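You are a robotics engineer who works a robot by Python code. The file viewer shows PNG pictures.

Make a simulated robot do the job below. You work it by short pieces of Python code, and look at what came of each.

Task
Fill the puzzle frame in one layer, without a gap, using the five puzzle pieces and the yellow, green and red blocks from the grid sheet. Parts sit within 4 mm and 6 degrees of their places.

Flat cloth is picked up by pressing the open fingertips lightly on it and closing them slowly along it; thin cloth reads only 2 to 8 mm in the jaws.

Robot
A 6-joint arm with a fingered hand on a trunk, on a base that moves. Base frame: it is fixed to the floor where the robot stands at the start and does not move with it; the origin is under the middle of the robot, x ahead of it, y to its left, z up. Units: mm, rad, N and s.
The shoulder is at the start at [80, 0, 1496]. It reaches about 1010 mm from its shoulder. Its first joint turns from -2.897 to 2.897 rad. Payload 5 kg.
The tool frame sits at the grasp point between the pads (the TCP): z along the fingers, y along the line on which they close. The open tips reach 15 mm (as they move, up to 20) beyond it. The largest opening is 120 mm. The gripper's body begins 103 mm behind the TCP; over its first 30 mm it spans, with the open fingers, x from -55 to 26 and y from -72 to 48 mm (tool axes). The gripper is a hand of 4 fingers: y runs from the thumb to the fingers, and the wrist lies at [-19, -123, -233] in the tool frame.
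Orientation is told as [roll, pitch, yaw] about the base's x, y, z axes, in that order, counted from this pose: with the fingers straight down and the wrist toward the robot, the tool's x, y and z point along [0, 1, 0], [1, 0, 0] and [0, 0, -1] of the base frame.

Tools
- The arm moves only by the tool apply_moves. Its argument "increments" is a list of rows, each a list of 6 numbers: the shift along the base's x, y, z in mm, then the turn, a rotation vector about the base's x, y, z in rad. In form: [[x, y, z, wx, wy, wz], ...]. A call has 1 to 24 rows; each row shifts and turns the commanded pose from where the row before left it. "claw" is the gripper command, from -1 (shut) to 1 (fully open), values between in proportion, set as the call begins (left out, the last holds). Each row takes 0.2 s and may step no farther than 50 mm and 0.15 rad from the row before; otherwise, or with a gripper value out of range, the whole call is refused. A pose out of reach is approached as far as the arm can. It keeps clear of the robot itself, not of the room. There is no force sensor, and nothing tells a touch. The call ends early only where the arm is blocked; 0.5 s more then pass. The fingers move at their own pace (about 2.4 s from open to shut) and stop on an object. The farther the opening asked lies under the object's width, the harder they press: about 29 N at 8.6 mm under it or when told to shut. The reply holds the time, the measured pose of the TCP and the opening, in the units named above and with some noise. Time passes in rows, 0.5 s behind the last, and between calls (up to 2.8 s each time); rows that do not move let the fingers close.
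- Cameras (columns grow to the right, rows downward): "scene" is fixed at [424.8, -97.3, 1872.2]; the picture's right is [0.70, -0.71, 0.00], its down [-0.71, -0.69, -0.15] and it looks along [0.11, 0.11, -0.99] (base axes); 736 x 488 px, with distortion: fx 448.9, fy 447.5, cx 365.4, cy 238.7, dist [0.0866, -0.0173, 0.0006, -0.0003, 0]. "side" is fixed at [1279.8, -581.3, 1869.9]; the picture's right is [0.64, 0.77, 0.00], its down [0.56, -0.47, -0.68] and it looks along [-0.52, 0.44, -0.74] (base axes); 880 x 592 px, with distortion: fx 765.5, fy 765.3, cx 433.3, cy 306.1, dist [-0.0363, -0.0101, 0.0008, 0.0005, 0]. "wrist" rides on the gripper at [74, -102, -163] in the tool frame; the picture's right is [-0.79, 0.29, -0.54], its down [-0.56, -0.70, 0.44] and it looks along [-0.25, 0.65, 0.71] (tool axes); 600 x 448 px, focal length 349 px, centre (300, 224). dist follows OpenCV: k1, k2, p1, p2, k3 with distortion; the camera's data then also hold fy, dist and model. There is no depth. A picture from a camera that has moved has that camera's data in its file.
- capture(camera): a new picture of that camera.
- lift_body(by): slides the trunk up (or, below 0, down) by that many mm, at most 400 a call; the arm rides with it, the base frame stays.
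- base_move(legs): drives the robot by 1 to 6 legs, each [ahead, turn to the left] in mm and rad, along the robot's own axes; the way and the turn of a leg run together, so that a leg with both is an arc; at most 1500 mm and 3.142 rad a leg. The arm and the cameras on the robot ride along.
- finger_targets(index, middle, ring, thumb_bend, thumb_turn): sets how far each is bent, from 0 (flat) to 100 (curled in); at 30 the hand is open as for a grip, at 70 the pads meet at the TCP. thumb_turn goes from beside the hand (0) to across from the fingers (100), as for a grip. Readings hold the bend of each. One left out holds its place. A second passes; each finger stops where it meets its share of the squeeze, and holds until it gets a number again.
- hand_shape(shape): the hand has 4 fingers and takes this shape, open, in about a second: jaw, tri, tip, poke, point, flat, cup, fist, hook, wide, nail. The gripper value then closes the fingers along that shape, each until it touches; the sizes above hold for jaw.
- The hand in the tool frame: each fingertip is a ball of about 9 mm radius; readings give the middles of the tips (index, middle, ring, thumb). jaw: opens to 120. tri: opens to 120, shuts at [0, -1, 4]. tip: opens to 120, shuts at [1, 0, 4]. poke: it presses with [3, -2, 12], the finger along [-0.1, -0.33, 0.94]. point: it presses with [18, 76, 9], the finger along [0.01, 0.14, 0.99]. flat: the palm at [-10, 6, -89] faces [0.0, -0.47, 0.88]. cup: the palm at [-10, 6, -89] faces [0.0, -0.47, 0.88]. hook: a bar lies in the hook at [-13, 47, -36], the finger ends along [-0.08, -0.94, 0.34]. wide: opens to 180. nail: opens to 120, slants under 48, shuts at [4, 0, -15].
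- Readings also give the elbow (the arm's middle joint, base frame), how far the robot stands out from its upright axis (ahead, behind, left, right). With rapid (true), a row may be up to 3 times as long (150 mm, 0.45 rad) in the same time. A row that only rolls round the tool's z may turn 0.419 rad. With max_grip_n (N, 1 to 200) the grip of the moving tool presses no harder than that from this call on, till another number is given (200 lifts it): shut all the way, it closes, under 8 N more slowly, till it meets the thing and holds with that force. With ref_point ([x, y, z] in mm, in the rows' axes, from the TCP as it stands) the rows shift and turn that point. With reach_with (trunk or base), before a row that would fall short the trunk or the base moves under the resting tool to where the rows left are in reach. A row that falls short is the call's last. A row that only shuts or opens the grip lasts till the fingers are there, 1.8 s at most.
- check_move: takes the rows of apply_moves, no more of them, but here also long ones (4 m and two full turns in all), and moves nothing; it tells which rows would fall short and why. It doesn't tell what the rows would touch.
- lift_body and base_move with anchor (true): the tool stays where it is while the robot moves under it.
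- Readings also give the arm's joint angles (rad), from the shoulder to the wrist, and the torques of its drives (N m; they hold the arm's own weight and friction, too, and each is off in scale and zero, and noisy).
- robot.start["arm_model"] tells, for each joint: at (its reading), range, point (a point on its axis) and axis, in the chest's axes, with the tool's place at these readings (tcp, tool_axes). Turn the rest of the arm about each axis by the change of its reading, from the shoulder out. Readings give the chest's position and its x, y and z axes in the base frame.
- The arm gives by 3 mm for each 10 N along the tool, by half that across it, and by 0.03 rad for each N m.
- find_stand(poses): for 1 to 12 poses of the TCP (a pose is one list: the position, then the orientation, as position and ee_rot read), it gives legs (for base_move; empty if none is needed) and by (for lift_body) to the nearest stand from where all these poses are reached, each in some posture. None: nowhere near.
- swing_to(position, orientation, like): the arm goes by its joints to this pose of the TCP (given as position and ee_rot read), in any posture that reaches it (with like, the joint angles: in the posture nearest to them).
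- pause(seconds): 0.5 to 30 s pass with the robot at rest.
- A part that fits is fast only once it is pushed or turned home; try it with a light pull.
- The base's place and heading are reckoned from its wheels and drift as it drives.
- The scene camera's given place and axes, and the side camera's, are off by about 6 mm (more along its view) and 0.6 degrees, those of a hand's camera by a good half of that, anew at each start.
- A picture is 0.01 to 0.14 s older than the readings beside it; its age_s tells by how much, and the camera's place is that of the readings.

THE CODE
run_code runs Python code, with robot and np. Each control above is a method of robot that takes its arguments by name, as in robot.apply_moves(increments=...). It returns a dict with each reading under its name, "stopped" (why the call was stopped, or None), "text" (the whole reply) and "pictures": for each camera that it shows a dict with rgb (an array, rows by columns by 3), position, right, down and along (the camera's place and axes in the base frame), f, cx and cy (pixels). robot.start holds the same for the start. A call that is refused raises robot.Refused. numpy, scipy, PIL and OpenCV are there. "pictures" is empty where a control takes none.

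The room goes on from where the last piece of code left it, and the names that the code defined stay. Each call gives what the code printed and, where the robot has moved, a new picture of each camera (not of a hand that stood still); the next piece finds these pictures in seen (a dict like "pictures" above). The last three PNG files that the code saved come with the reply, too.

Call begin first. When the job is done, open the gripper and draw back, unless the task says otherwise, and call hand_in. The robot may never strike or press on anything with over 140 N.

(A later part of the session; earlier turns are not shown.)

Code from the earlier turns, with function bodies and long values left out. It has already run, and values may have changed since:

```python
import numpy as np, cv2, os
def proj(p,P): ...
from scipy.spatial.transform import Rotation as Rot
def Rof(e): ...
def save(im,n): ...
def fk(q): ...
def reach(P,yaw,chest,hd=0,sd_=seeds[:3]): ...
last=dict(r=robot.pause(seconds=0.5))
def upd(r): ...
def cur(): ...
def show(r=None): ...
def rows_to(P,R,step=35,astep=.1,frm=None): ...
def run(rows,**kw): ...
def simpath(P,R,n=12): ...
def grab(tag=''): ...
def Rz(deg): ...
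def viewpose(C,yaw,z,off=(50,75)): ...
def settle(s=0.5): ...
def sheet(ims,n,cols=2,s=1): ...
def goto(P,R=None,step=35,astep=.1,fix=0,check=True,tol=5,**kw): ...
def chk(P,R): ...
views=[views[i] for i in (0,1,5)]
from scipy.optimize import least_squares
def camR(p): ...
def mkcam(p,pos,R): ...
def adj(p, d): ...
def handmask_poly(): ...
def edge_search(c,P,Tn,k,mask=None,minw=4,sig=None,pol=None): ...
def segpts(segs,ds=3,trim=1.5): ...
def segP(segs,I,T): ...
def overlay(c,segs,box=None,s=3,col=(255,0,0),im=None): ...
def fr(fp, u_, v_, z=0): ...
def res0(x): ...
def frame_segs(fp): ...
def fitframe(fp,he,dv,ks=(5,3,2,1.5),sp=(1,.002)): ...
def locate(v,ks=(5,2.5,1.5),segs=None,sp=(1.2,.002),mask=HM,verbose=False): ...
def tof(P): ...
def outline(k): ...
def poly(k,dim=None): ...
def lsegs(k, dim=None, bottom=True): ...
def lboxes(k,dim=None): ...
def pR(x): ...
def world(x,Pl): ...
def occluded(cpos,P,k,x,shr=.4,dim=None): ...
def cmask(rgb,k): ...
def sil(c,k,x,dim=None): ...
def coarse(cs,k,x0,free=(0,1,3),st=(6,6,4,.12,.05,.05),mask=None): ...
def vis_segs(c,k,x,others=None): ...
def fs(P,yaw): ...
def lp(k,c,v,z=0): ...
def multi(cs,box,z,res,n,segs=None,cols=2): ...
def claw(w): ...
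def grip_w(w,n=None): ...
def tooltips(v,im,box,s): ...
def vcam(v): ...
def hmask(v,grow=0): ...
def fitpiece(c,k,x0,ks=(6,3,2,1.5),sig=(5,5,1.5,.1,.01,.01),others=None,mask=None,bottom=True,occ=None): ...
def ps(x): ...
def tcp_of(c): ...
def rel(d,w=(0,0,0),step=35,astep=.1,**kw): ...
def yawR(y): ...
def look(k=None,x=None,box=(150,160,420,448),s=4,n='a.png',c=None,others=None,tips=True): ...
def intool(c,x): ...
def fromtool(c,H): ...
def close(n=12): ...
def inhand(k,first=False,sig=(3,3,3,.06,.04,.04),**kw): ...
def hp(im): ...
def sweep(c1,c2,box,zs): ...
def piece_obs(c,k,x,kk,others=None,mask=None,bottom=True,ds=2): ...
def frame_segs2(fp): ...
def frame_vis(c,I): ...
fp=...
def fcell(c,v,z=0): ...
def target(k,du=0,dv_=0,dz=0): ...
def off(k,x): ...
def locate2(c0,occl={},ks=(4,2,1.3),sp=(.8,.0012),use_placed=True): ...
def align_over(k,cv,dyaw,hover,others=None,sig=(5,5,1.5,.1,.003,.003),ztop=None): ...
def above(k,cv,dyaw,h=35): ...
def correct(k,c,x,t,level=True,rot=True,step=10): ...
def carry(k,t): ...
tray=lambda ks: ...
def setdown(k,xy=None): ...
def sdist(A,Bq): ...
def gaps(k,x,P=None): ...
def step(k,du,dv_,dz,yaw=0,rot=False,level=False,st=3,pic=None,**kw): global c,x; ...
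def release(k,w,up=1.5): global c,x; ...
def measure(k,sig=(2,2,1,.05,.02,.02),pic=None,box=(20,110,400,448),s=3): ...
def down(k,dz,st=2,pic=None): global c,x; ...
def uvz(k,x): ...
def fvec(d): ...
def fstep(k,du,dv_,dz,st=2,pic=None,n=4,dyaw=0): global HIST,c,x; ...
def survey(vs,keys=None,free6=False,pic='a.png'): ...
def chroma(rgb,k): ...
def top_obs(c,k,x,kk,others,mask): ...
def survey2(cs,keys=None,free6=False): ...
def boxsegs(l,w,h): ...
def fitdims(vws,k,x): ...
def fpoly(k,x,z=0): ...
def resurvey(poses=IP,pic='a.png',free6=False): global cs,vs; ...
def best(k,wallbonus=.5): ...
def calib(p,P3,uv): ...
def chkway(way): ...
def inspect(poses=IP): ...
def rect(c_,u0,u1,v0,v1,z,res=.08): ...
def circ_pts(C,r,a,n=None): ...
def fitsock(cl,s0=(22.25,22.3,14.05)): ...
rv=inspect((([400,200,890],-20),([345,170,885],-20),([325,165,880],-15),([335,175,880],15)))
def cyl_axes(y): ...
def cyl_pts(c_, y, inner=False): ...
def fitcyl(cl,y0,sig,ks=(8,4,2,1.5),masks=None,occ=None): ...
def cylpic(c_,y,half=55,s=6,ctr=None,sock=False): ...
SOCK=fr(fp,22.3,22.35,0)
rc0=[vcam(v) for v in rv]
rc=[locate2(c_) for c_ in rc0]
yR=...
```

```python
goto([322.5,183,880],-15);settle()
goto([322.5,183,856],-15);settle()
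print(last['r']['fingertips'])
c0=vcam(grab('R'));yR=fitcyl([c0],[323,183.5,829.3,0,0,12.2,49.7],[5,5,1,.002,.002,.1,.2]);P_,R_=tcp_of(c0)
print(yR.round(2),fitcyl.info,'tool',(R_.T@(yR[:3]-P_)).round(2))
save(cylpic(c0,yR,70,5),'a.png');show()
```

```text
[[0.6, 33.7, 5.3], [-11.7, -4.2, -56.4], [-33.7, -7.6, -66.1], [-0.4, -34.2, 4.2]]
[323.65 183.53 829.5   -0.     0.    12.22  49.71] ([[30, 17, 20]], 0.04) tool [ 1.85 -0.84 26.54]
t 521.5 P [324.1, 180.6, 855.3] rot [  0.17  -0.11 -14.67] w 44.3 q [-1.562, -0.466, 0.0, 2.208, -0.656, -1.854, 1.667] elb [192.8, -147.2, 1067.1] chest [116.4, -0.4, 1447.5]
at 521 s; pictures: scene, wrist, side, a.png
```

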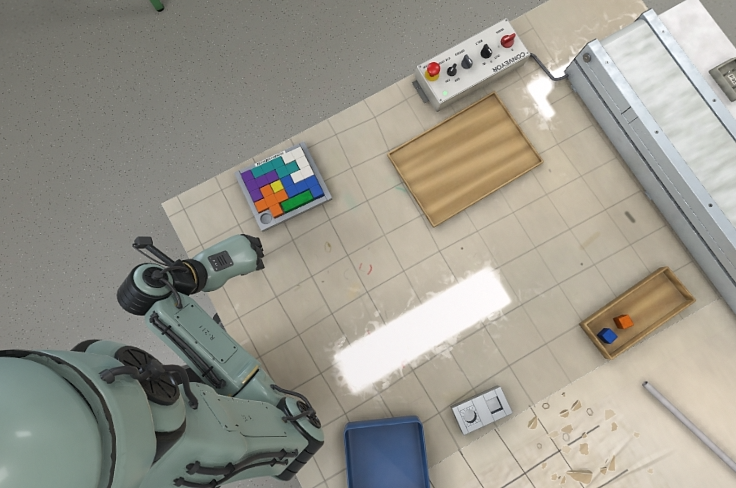

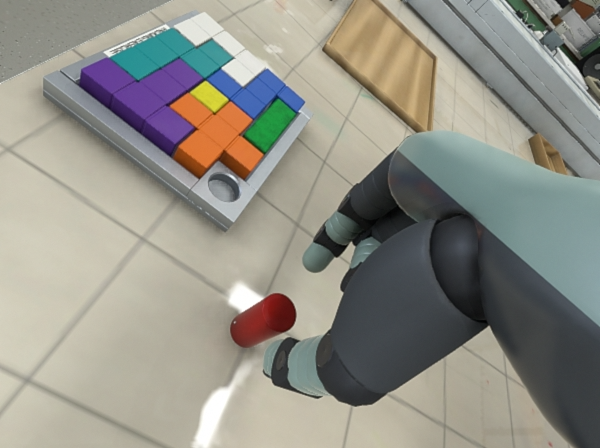

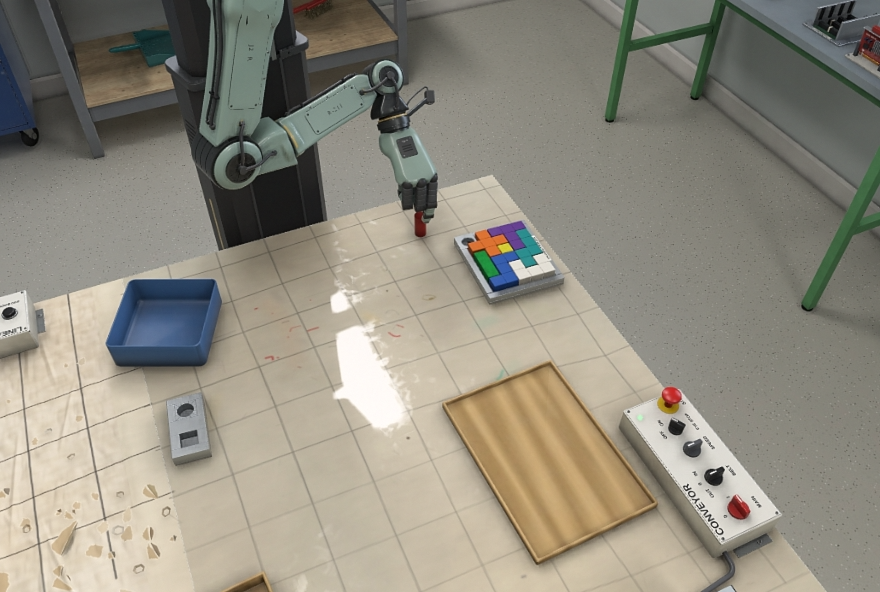

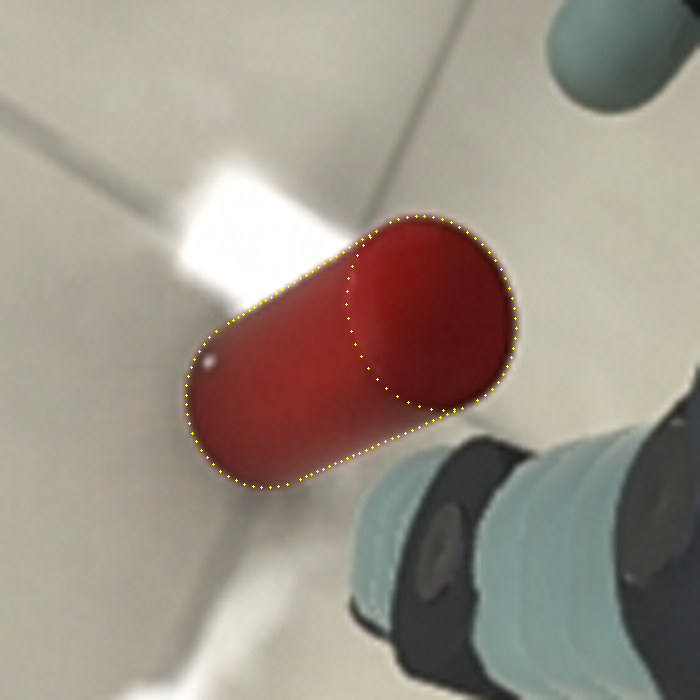

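```python
d=R_@np.array([1.75,-.6,0]);d[2]=0
rel(d+[0,0,-8],step=5);rel([0,0,-23],step=6);settle()
def lookR(z0=829.4):
    global c0,yR,P_,R_
    c0=vcam(grab('R'));yR=fitcyl([c0],np.r_[yR[:2],z0,0,0,12.2,49.7],[3,3,.7,.002,.002,.1,.2],ks=(4,2,1.5));P_,R_=tcp_of(c0);t=R_.T@(yR[:3]-P_)
    print(yR.round(2),fitcyl.info,'tool',t.round(2),'tips',last['r']['fingertips'][0],last['r']['fingertips'][3]);return t
t=lookR()
save(cylpic(c0,yR,70,5),'a.png');show()
```

```text
[322.99 183.27 829.31  -0.     0.    12.09  49.71] ([[30, 19, 28]], 0.09) tool [-0.95  0.03 -6.88] tips [0.6, 33.7, 5.3] [-0.4, -34.2, 4.2]
t 523.9 P [322.8, 184.0, 822.2] rot [  0.17  -0.11 -14.67] w 44.3 q [-1.564, -0.457, 0.0, 2.108, -0.642, -1.782, 1.724] elb [196.4, -143.8, 1069.3] chest [116.3, -0.3, 1447.5]
at 524 s; pictures: scene, wrist, side, a.png
```

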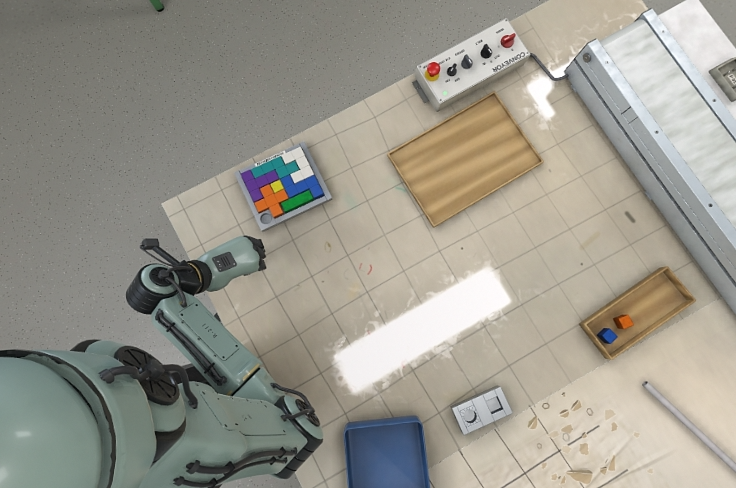

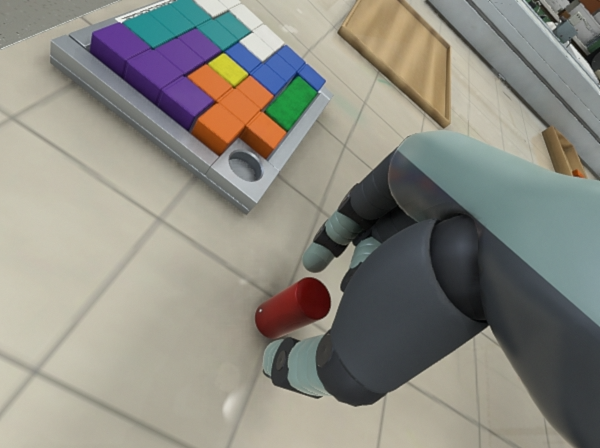

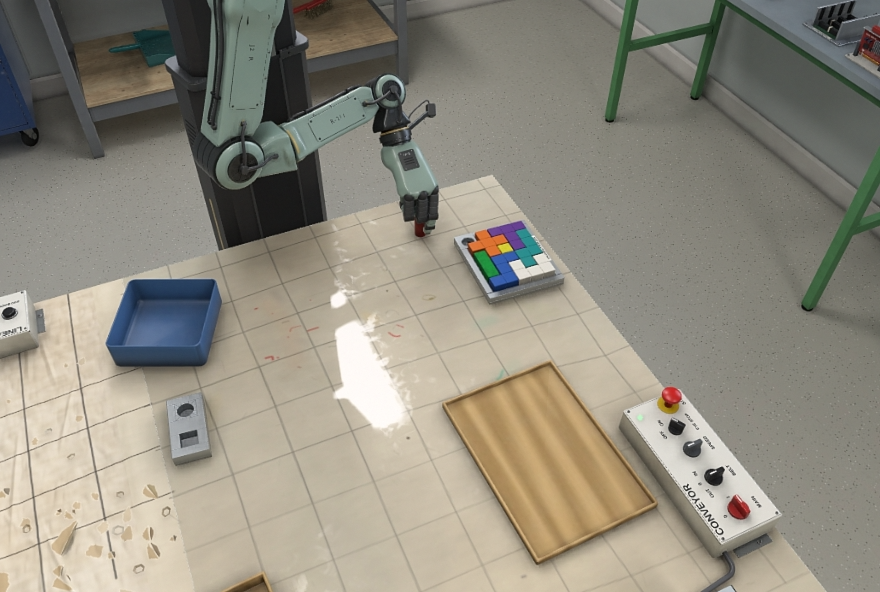

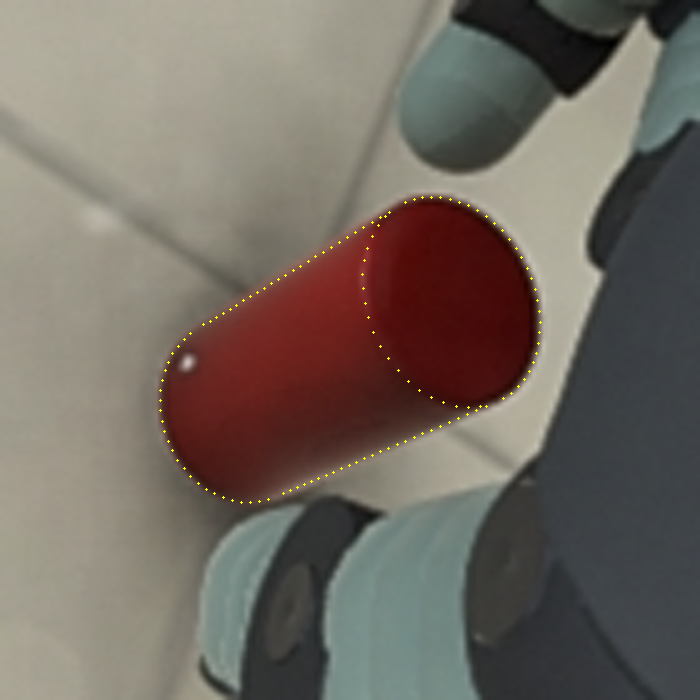

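```python
d=R_@np.array([-1.0,0,0]);d[2]=3
rel(d);settle();t=lookR()
grip_w(34,4);t=lookR()
save(cylpic(c0,yR,70,5),'a.png');show()
```

```text
[322.73 182.74 829.41  -0.     0.    12.16  49.73] ([[30, 20, 28]], 0.11) tool [ 0.81  0.38 -2.92] tips [0.6, 33.7, 5.3] [-0.4, -34.2, 4.2]
[322.71 182.73 829.38   0.     0.    12.17  49.72] ([[20, 19, 28]], 0.11) tool [ 0.74  0.37 -2.88] tips [0.3, 26.3, 5.4] [-0.5, -27.4, 3.4]
t 526.3 P [322.6, 181.9, 826.0] rot [  0.17  -0.11 -14.67] w 34.2 q [-1.566, -0.463, 0.0, 2.122, -0.642, -1.791, 1.723] elb [195.9, -148.1, 1070.5] chest [116.3, -0.3, 1447.5]
at 526 s; pictures: scene, wrist, side, a.png
```

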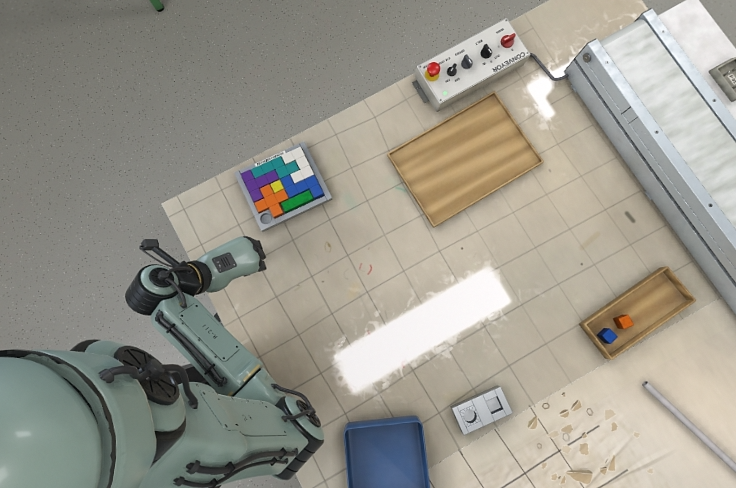

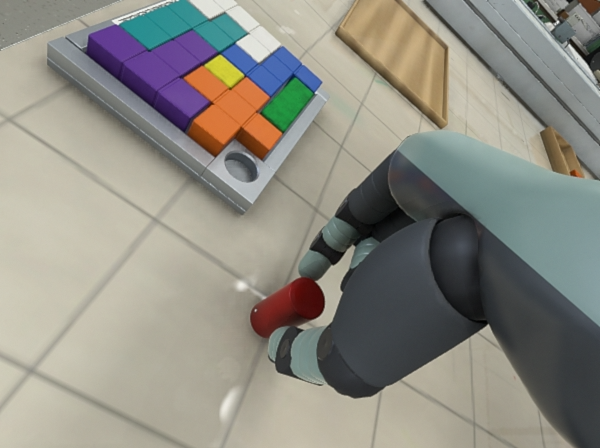

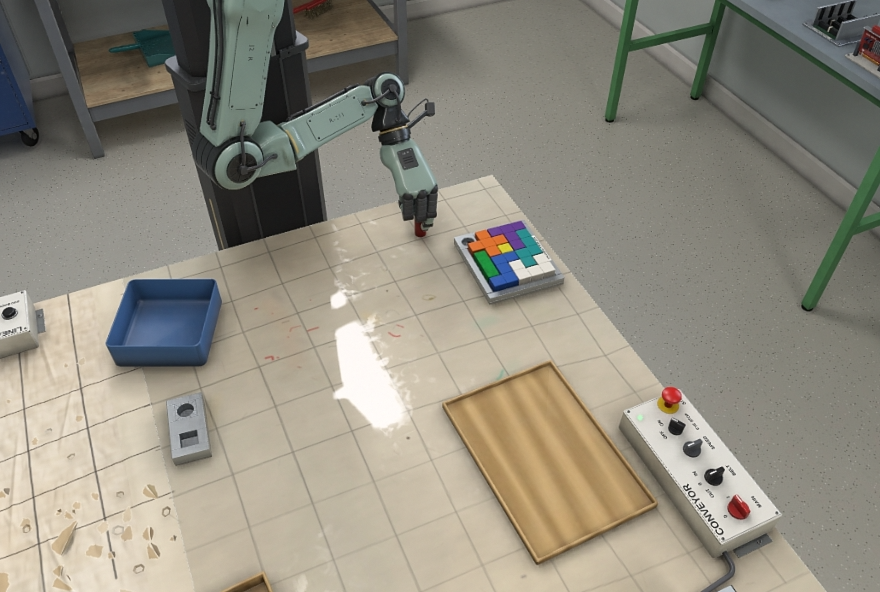

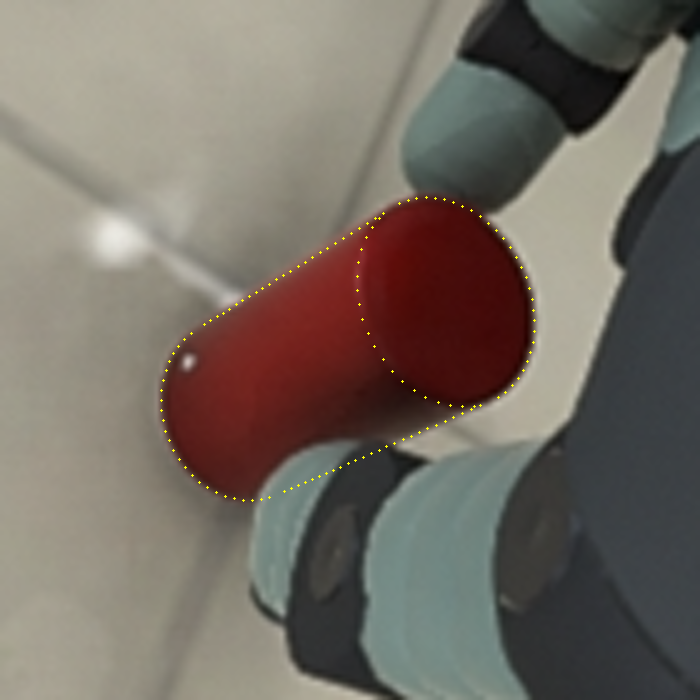

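```python
d=R_@np.array([.6,.6,0]);d[2]=-1.8
rel(d);settle();t=lookR()
close(4);close(9)
def heldR(sig=(2,2,1.5,.05,.05,.05,.1),y0=None):
    global c0,yR,P_,R_
    c0=vcam(grab('R'));P_,R_=tcp_of(c0)
    yR=fitcyl([c0],np.r_[yR[:5],12.17,49.72] if y0 is None else y0,sig,ks=(4,2,1.5));t=R_.T@(yR[:3]-P_);b=R_.T@(yR[:3]-cyl_axes(yR)[:,2]*yR[6]-P_)
    print(yR[:3].round(2),'tilt',np.degrees(yR[3:5]).round(2),fitcyl.info,'tool top',t.round(2),'bot',b.round(2),'w',last['r']['width']);return t,b
t,b=heldR()
save(cylpic(c0,yR,70,5),'a.png');show()
```

```text
[322.54 182.86 829.45  -0.     0.    12.19  49.73] ([[20, 17, 27]], 0.12) tool [-0.18  0.08 -4.37] tips [0.3, 26.3, 5.4] [-0.5, -27.4, 3.4]
width 19.7 tips [2.0, 18.8, 4.7] [-0.5, -21.1, 3.5]
width 19.5 tips [1.1, 19.6, 4.5] [0.6, -20.2, 2.8]
[323.44 182.65 829.51] tilt [0.21 0.99] ([[15, 20, 19]], 0.08) tool top [-0.16  1.01 -4.53] bot [-0.35  0.03 45.19] w 19.5
t 530.2 P [322.5, 183.0, 824.6] rot [  0.17  -0.11 -14.67] w 19.5 q [-1.564, -0.461, 0.0, 2.115, -0.642, -1.785, 1.723] elb [193.4, -147.0, 1065.9] chest [116.3, -0.3, 1447.5]
at 530 s; pictures: scene, wrist, side, a.png
```

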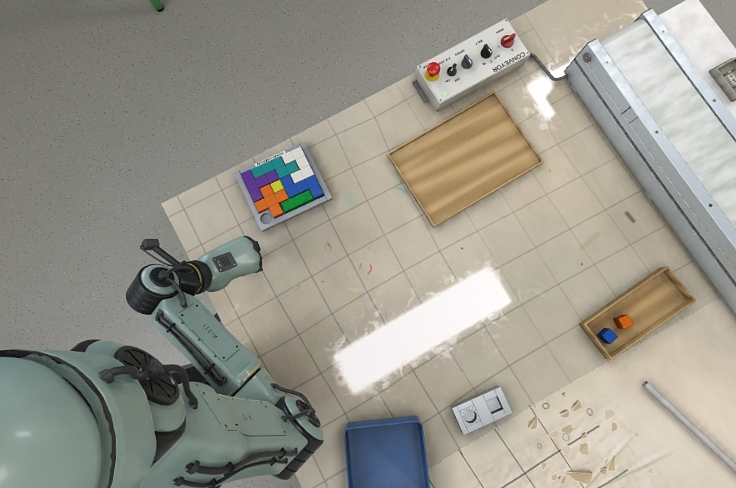

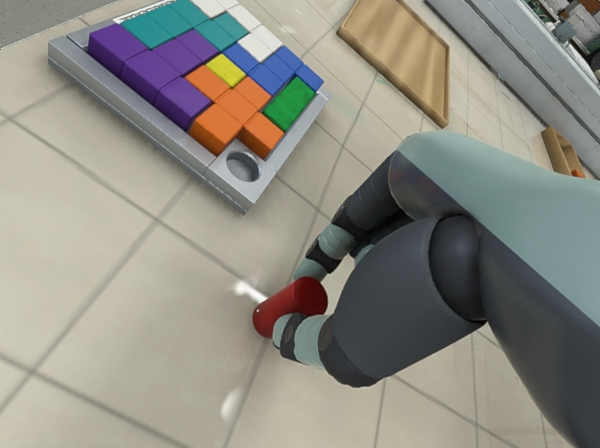

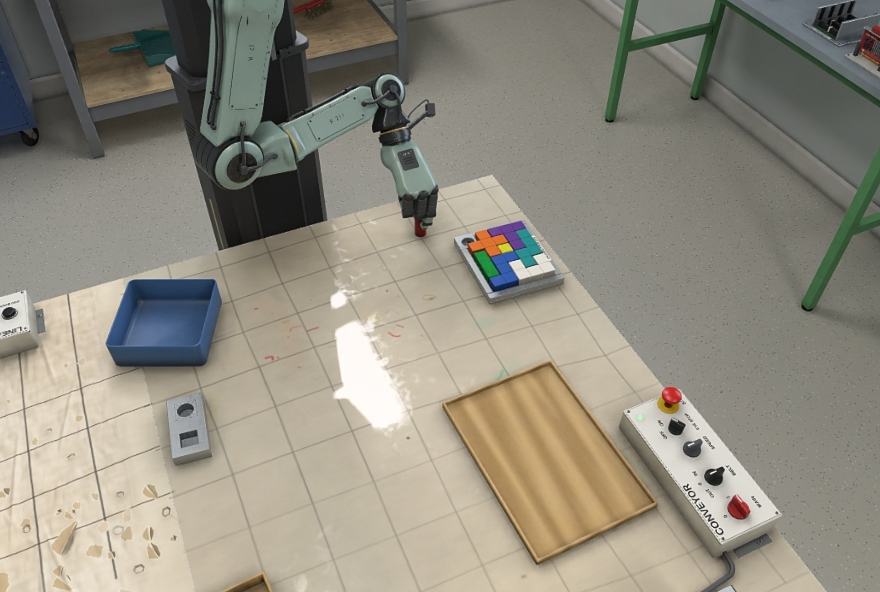

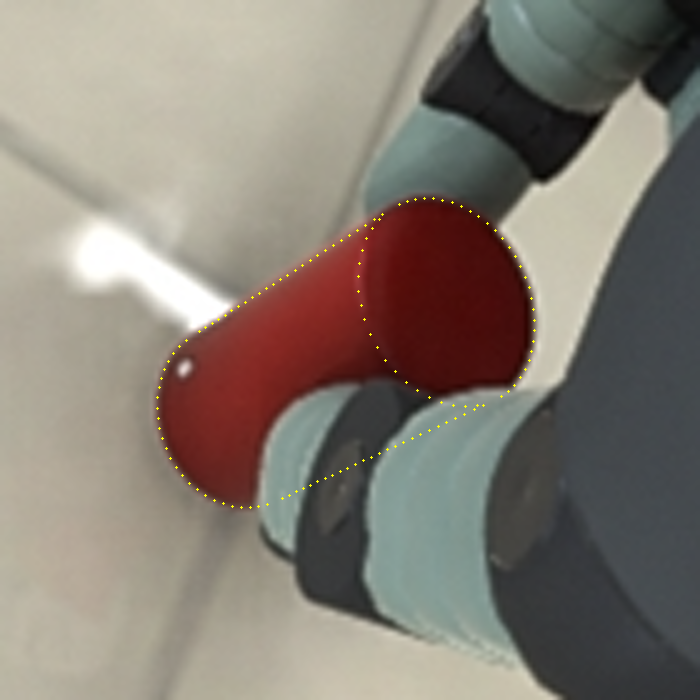

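```python
HR=(t.copy(),b.copy())
def predR(c_):
    P,R=tcp_of(c_);top=P+R@HR[0];bot=P+R@HR[1];a=top-bot;a/=np.linalg.norm(a);rv_=np.cross([0,0,1],a);return np.r_[top,rv_[:2],12.17,49.72]
def heldR2(sig=(2,2,.7,.05,.05,.05,.1),loc=False,occ=None):
    global c0,yR,P_,R_,HR
    c0=vcam(grab('R'))
    if loc: c0=locR(c0)
    P_,R_=tcp_of(c0)
    yR=fitcyl([c0],predR(c0),sig,ks=(4,2,1.5),occ=occ);B=yR[:3]-cyl_axes(yR)[:,2]*yR[6];t=R_.T@(yR[:3]-P_);b=R_.T@(B-P_);HR=(t,b)
    print('bot',B.round(2),'vs sock',(tof(B)-tof(SOCK)).round(2),'top',(tof(yR[:3])-tof(SOCK)).round(2),'tilt',np.degrees(yR[3:5]).round(2),fitcyl.info,'tool top',t.round(2),'bot',b.round(2),'w',last['r']['width']);return B
rel([0,0,12],step=4);settle();heldR2()
rel([0,0,40],step=10);settle();heldR2()
save(cylpic(c0,yR,70,5),'a.png');show()
print(chkway([([422.9,229.4,877],-19.5),([422.9,229.4,833],-19.5)]))
print(chkway([([422.9,229.4,877],-15),([422.9,229.4,833],-15)]))
```

```text
bot [323.56 183.84 792.7 ] vs sock [-78.42 -76.08  -6.57] top [-77.37 -75.84  43.14] tilt [0.14 1.23] ([[15, 18, 18]], 0.05) tool top [-0.09  1.18 -4.52] bot [-0.39  0.02 45.18] w 19.5
bot [324.27 183.18 831.3 ] vs sock [-77.53 -76.47  32.03] top [-76.55 -76.09  81.74] tilt [-0.04  1.21] ([[15, 15, 18]], 0.05) tool top [ 0.02  1.25 -4.57] bot [-0.43  0.14 45.13] w 19.5
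t 533.4 P [324.0, 182.9, 876.3] rot [  0.17  -0.11 -14.67] w 19.5 q [-1.56, -0.454, 0.0, 2.264, -0.668, -1.906, 1.623] elb [194.6, -142.8, 1063.6] chest [116.3, -0.4, 1447.5]
None
None
at 533 s; pictures: scene, wrist, side, a.png
```

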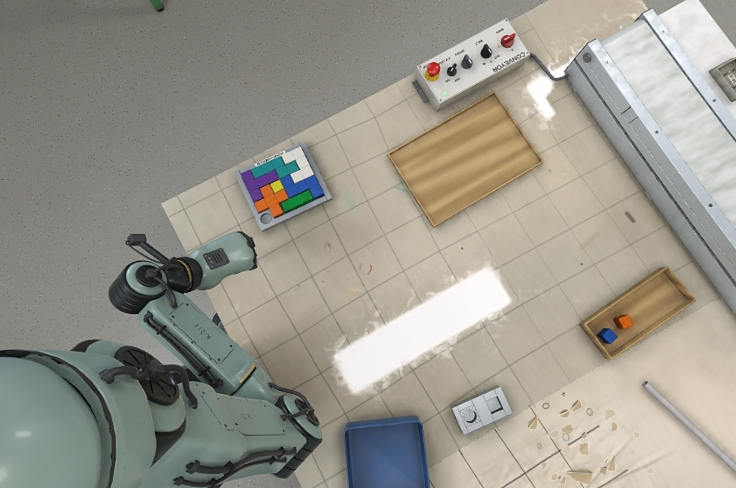

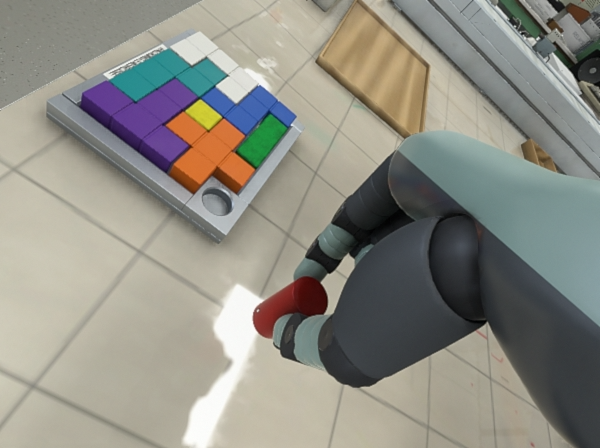

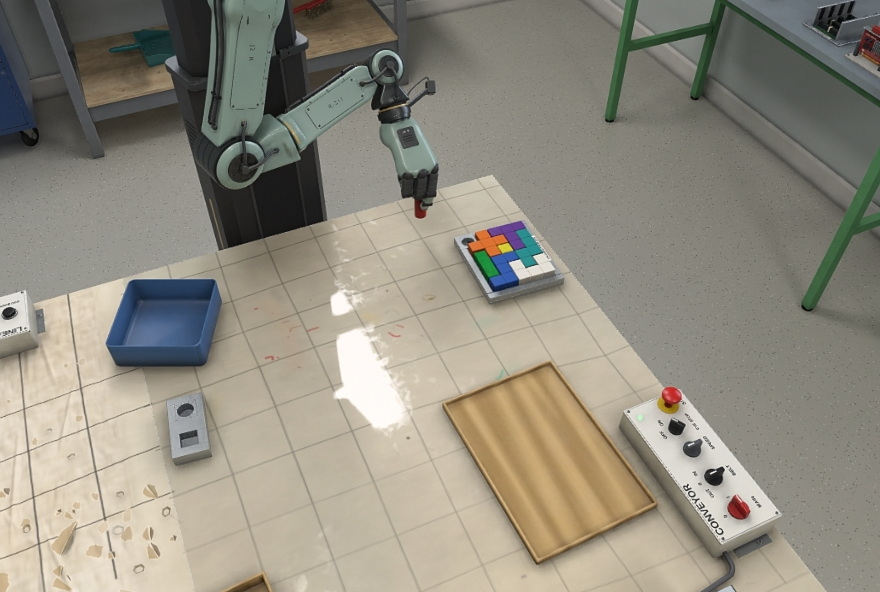

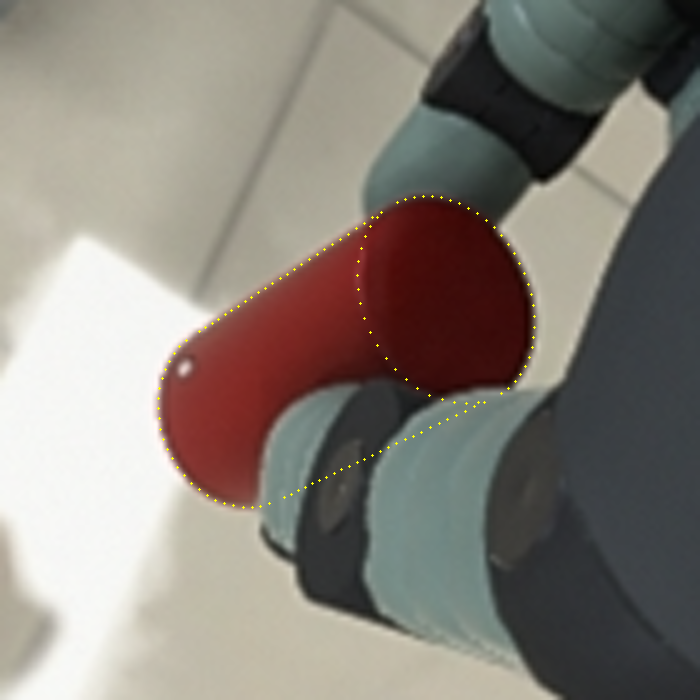

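```python
def locR(c_):
    global hmask
    h0=hmask;m=np.zeros((448,600),np.uint8)
    cv2.fillConvexPoly(m,cv2.convexHull(proj(c_,cyl_pts(c_,predR(c_))[0]).round().astype(np.int32)),1);m=cv2.dilate(m,np.ones((9,9)))>0
    hmask=lambda v,grow=0:h0(v,grow)|m
    try: c2=locate2(c_)
    finally: hmask=h0
    print('  frame',c2['info'],(camR(c2)@c2['d'][:3]).round(1),end=' ');return c2
rel([0,0,0],[0,-np.radians(1.2),0]);settle();B=heldR2(loc=True)
d=SOCK-B;d[2]=-5
rel(d,step=20);settle();B=heldR2(loc=True)
d=SOCK-B+[0,0,17.5]
rel(d,step=5);settle();B=heldR2(loc=True)
save(cylpic(c0,yR,70,6,sock=True,ctr=(270,315)),'a.png');show()
```

```text
frame (301, 1137, 0.1) [ 0.6 -0.3 -0.1] bot [325.53 183.85 831.52] vs sock [-76.56 -75.41  32.25] top [-76.53 -75.46  81.97] tilt [0.07 0.01] ([[15, 15, 19]], 0.05) tool top [ 0.06  1.21 -4.63] bot [-0.43  0.1  45.08] w 19.5
  frame (194, 998, 0.12) [ 0.6 -0.6  0.3] bot [422.43 229.42 824.84] vs sock [-0.4  -0.15 25.56] top [-0.35 -0.71 75.28] tilt [ 0.63 -0.16] ([[15, 22, 17]], 0.06) tool top [-0.01  1.13 -4.65] bot [-0.1   0.04 45.06] w 19.5
  frame (191, 986, 0.12) [ 1.  -0.5  0.8] bot [422.35 229.36 817.43] vs sock [-0.45 -0.23 18.16] top [-0.49 -0.91 67.87] tilt [ 0.72 -0.31] ([[15, 20, 22]], 0.09) tool top [-0.04  1.09 -4.66] bot [-0.01  0.09 45.05] w 19.5
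t 537.8 P [420.1, 229.2, 862.6] rot [  0.69  -1.2  -14.95] w 19.5 q [-1.201, -0.29, 0.0, 2.105, -0.668, -1.686, 1.34] elb [167.7, -73.7, 1048.2] chest [116.3, -0.3, 1447.5]
at 538 s; pictures: scene, wrist, side, a.png
```

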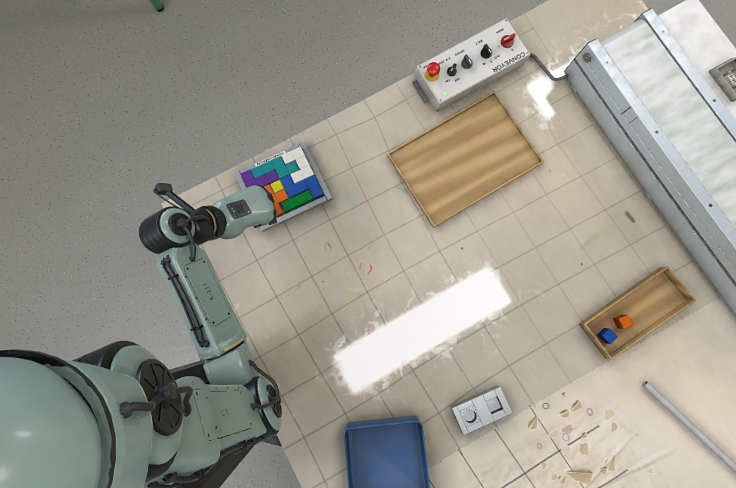

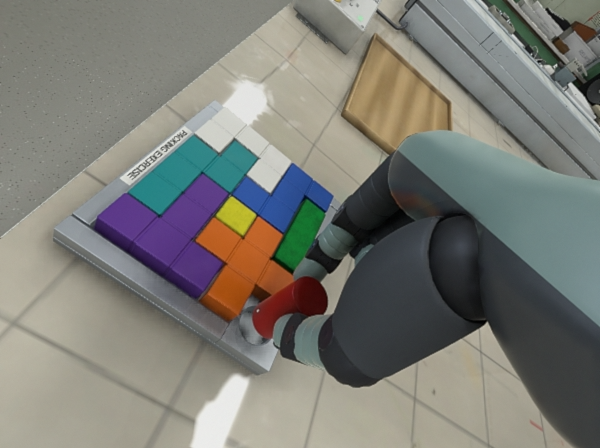

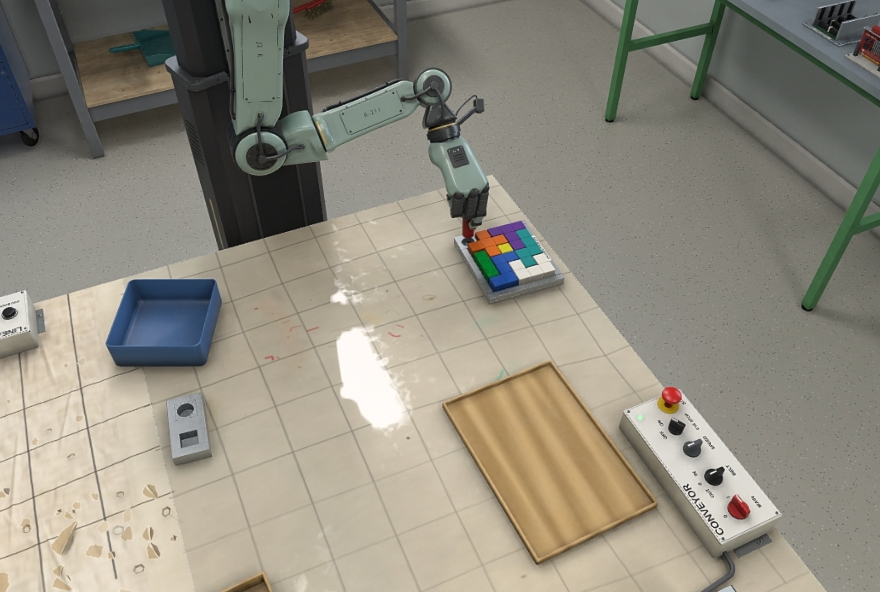

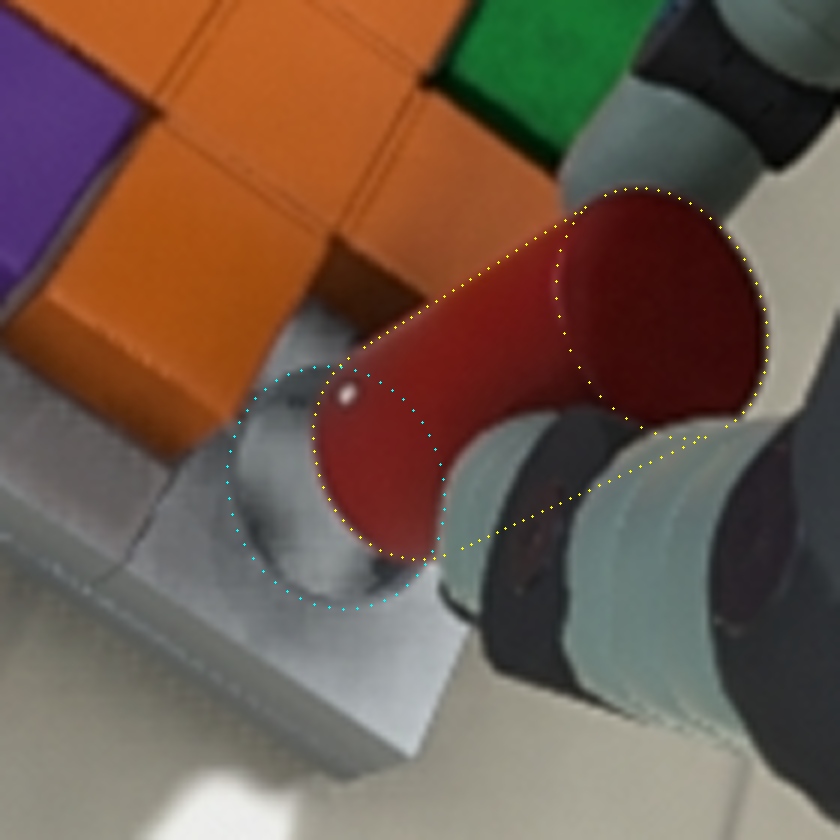

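```python
def stepR(z,level=True,g=1.):
    global B
    w=-np.r_[yR[3:5],0]*(.8 if level else 0)
    d=SOCK-B;d[:2]*=g;d[2]+=z
    d-=np.cross(w,B-P_)
    rel(d,w,step=3);settle();B=heldR2(loc=True,occ=lambda c_,P:P[:,2]<SOCK[2]+.3)
stepR(9);stepR(3)
save(cylpic(c0,yR,60,7,sock=True,ctr=(275,315)),'a.png');show()
```

```text
frame (188, 973, 0.12) [-0.  -1.4  0.5] bot [423.11 228.16 809.06] vs sock [ 0.66 -1.11  9.78] top [ 0.49 -1.07 59.5 ] tilt [-0.11 -0.17] ([[15, 22, 18]], 0.09) tool top [ 0.01  1.11 -4.69] bot [-0.06  0.06 45.02] w 19.5
  frame (184, 958, 0.11) [ 0.8 -1.7  0.1] bot [423.02 230.38 803.35] vs sock [-0.16  0.95  4.07] top [ 0.11  0.98 53.79] tilt [0.08 0.31] ([[15, 18, 20]], 0.11) tool top [-0.01  1.08 -4.66] bot [-0.26 -0.09 45.05] w 19.5
t 540.8 P [421.8, 231.8, 848.0] rot [  0.11  -1.15 -15.01] w 19.5 q [-1.197, -0.284, 0.0, 2.061, -0.663, -1.662, 1.356] elb [166.9, -74.3, 1047.5] chest [116.3, -0.3, 1447.5]
at 541 s; pictures: scene, wrist, side, a.png
```

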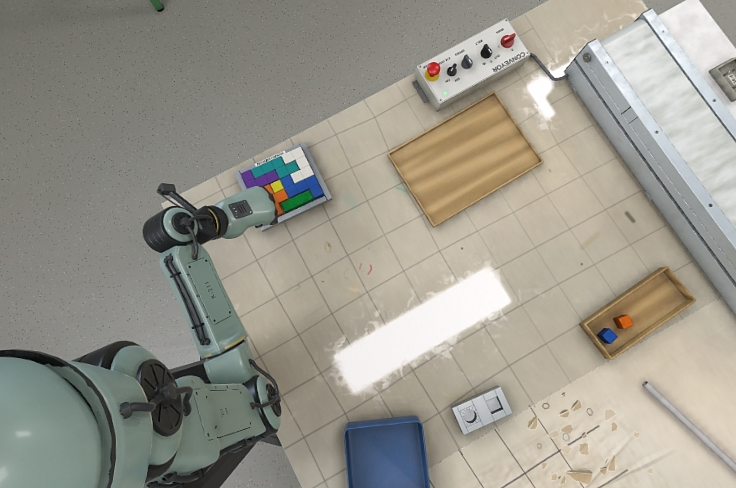

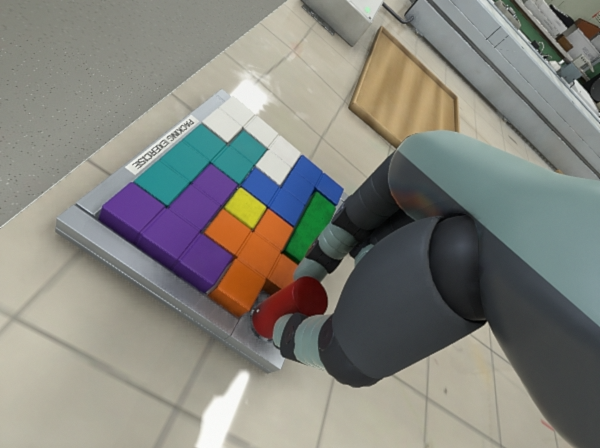

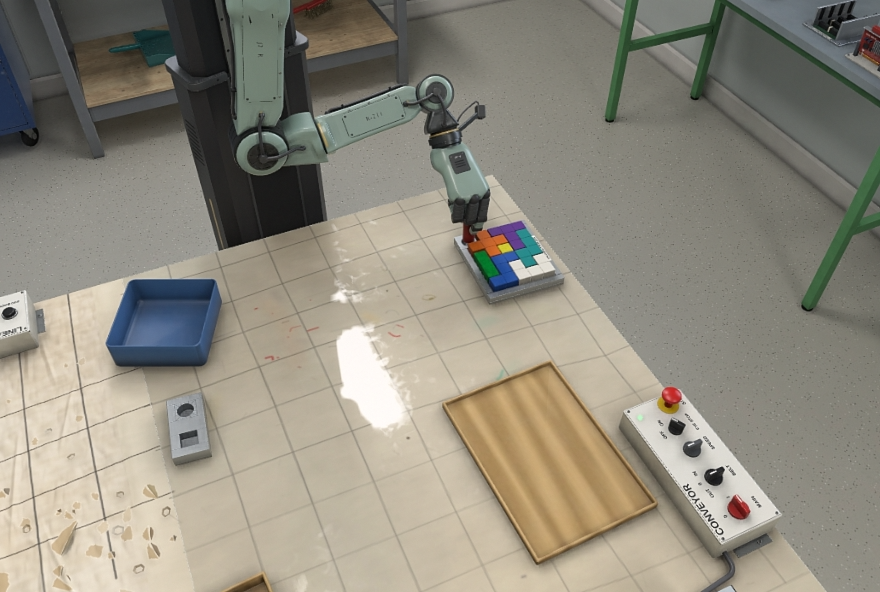

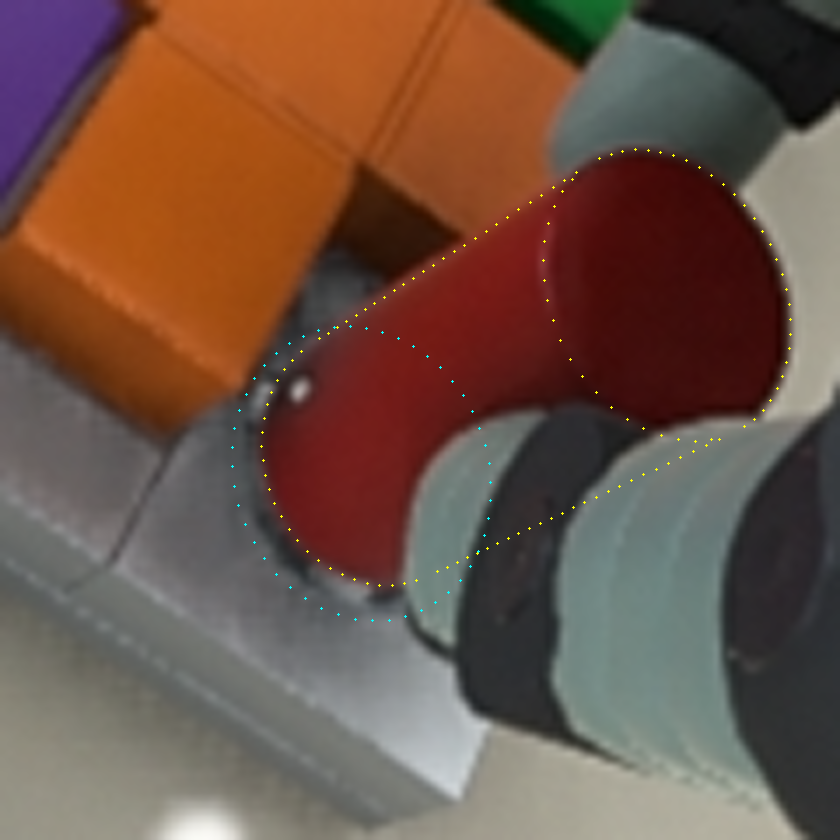

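```python
stepR(1.5,False,.6)
o=tof(B)-tof(SOCK)
if np.hypot(*o[:2])>.6: stepR(1.,False,.6)
save(cylpic(c0,yR,60,7,sock=True,ctr=(275,315)),'a.png');show()
```

```text
frame (182, 965, 0.1) [ 0.8 -1.   0.7] bot [421.87 229.61 799.99] vs sock [-0.99 -0.16  0.72] top [ 0.82 -0.38 50.4 ] tilt [0.93 1.89] ([[16, 19, 18]], 0.44) tool top [ 0.09  1.32 -4.84] bot [ 0.14 -1.33 44.81] w 19.5
  frame (182, 964, 0.1) [ 0.7 -1.   0.7] bot [421.82 230.05 800.16] vs sock [-1.18  0.24  0.89] top [ 0.78 -0.06 50.57] tilt [1.08 2.02] ([[15, 17, 20]], 0.3) tool top [ 0.31  1.28 -4.9 ] bot [ 0.46 -1.52 44.74] w 19.5
t 542.7 P [421.6, 229.8, 844.3] rot [  0.11  -1.15 -15.01] w 19.5 q [-1.194, -0.288, 0.0, 2.054, -0.661, -1.651, 1.361] elb [169.1, -73.5, 1048.8] chest [116.3, -0.3, 1447.5]
at 543 s; pictures: scene, wrist, side, a.png
```

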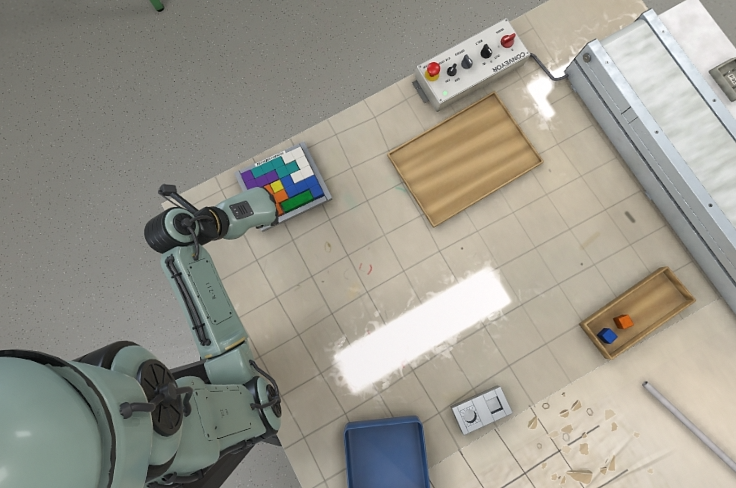

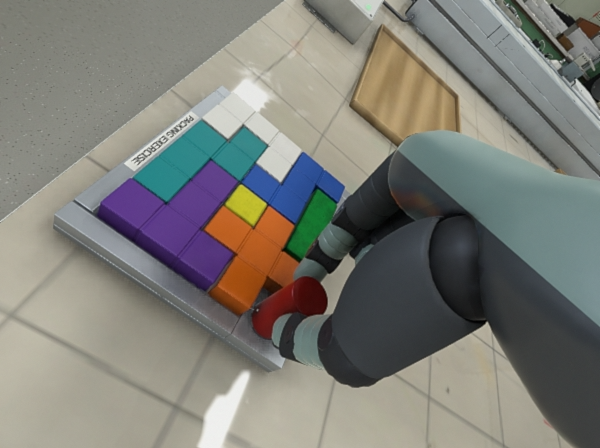

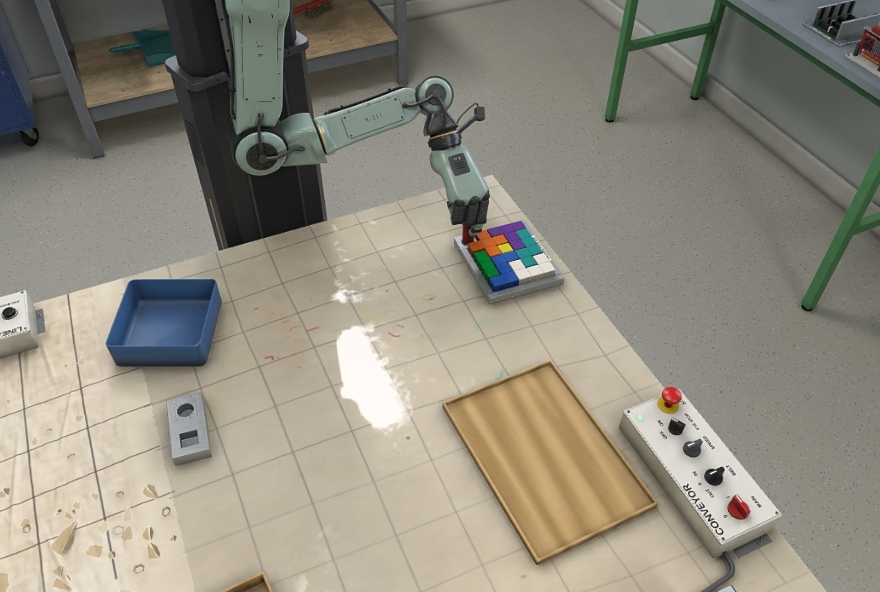

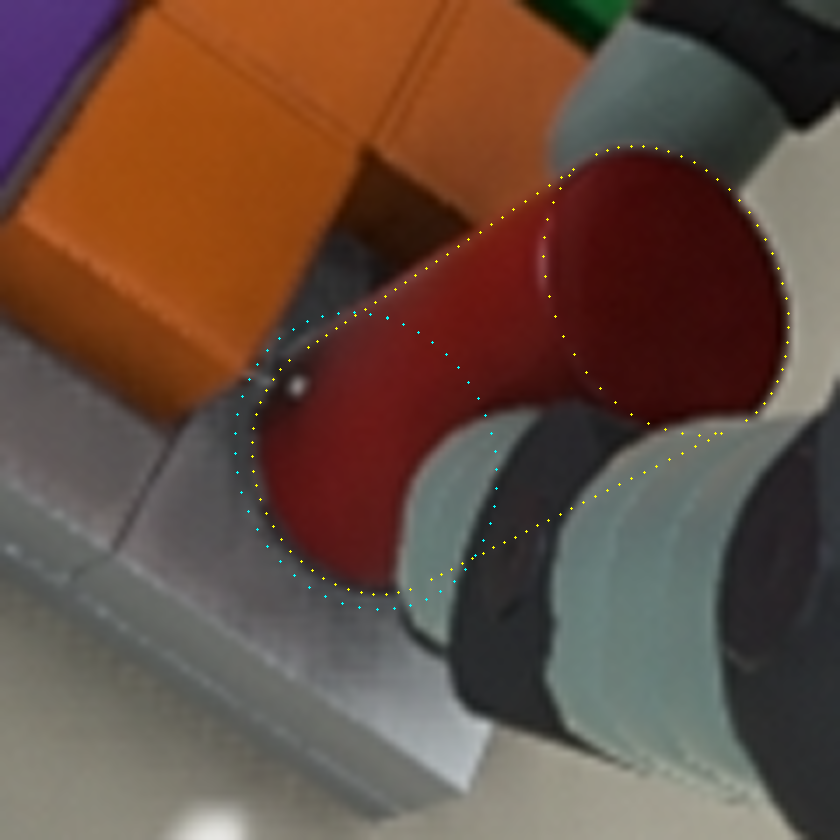

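```python
HR=(np.array([-.01,1.1,-4.66]),np.array([-.12,.04,45.05]))
def nowR(c_):
    y=predR(c_);B_=y[:3]-cyl_axes(y)[:,2]*y[6];print('bot vs sock',(tof(B_)-tof(SOCK)).round(2),'tilt',np.degrees(y[3:5]).round(2));return y,B_
yR,B=nowR(c0)
box=(240,265,345,350)
ims=[]
for v in (views[-4],views[-3],views[-1]):
    ims.append(cv2.resize(v['rgb'][box[1]:box[3],box[0]:box[2]],None,fx=5,fy=5,interpolation=cv2.INTER_CUBIC))
ref=cmask(views[-4]['rgb'],'R').astype(np.uint8)
for i,v in enumerate((views[-4],views[-3],views[-1])):
    ch=chroma(v['rgb'],'R')[box[1]:box[3],box[0]:box[2]];im=np.repeat(np.clip(cv2.resize(ch,None,fx=5,fy=5,interpolation=cv2.INTER_CUBIC)*3,0,255).astype(np.uint8)[...,None],3,2).copy()
    for q in (proj(c0,cyl_pts(c0,yR)[0])-box[:2]+.5)*5-.5: cv2.circle(im,(int(round(q[0])),int(round(q[1]))),1,(255,0,0),-1)
    ims.append(im)
sheet(ims,'a.png',3)
```

```text
bot vs sock [ 0.42 -0.21  0.6 ] tilt [0.28 0.15]
at 543 s; pictures: a.png
```

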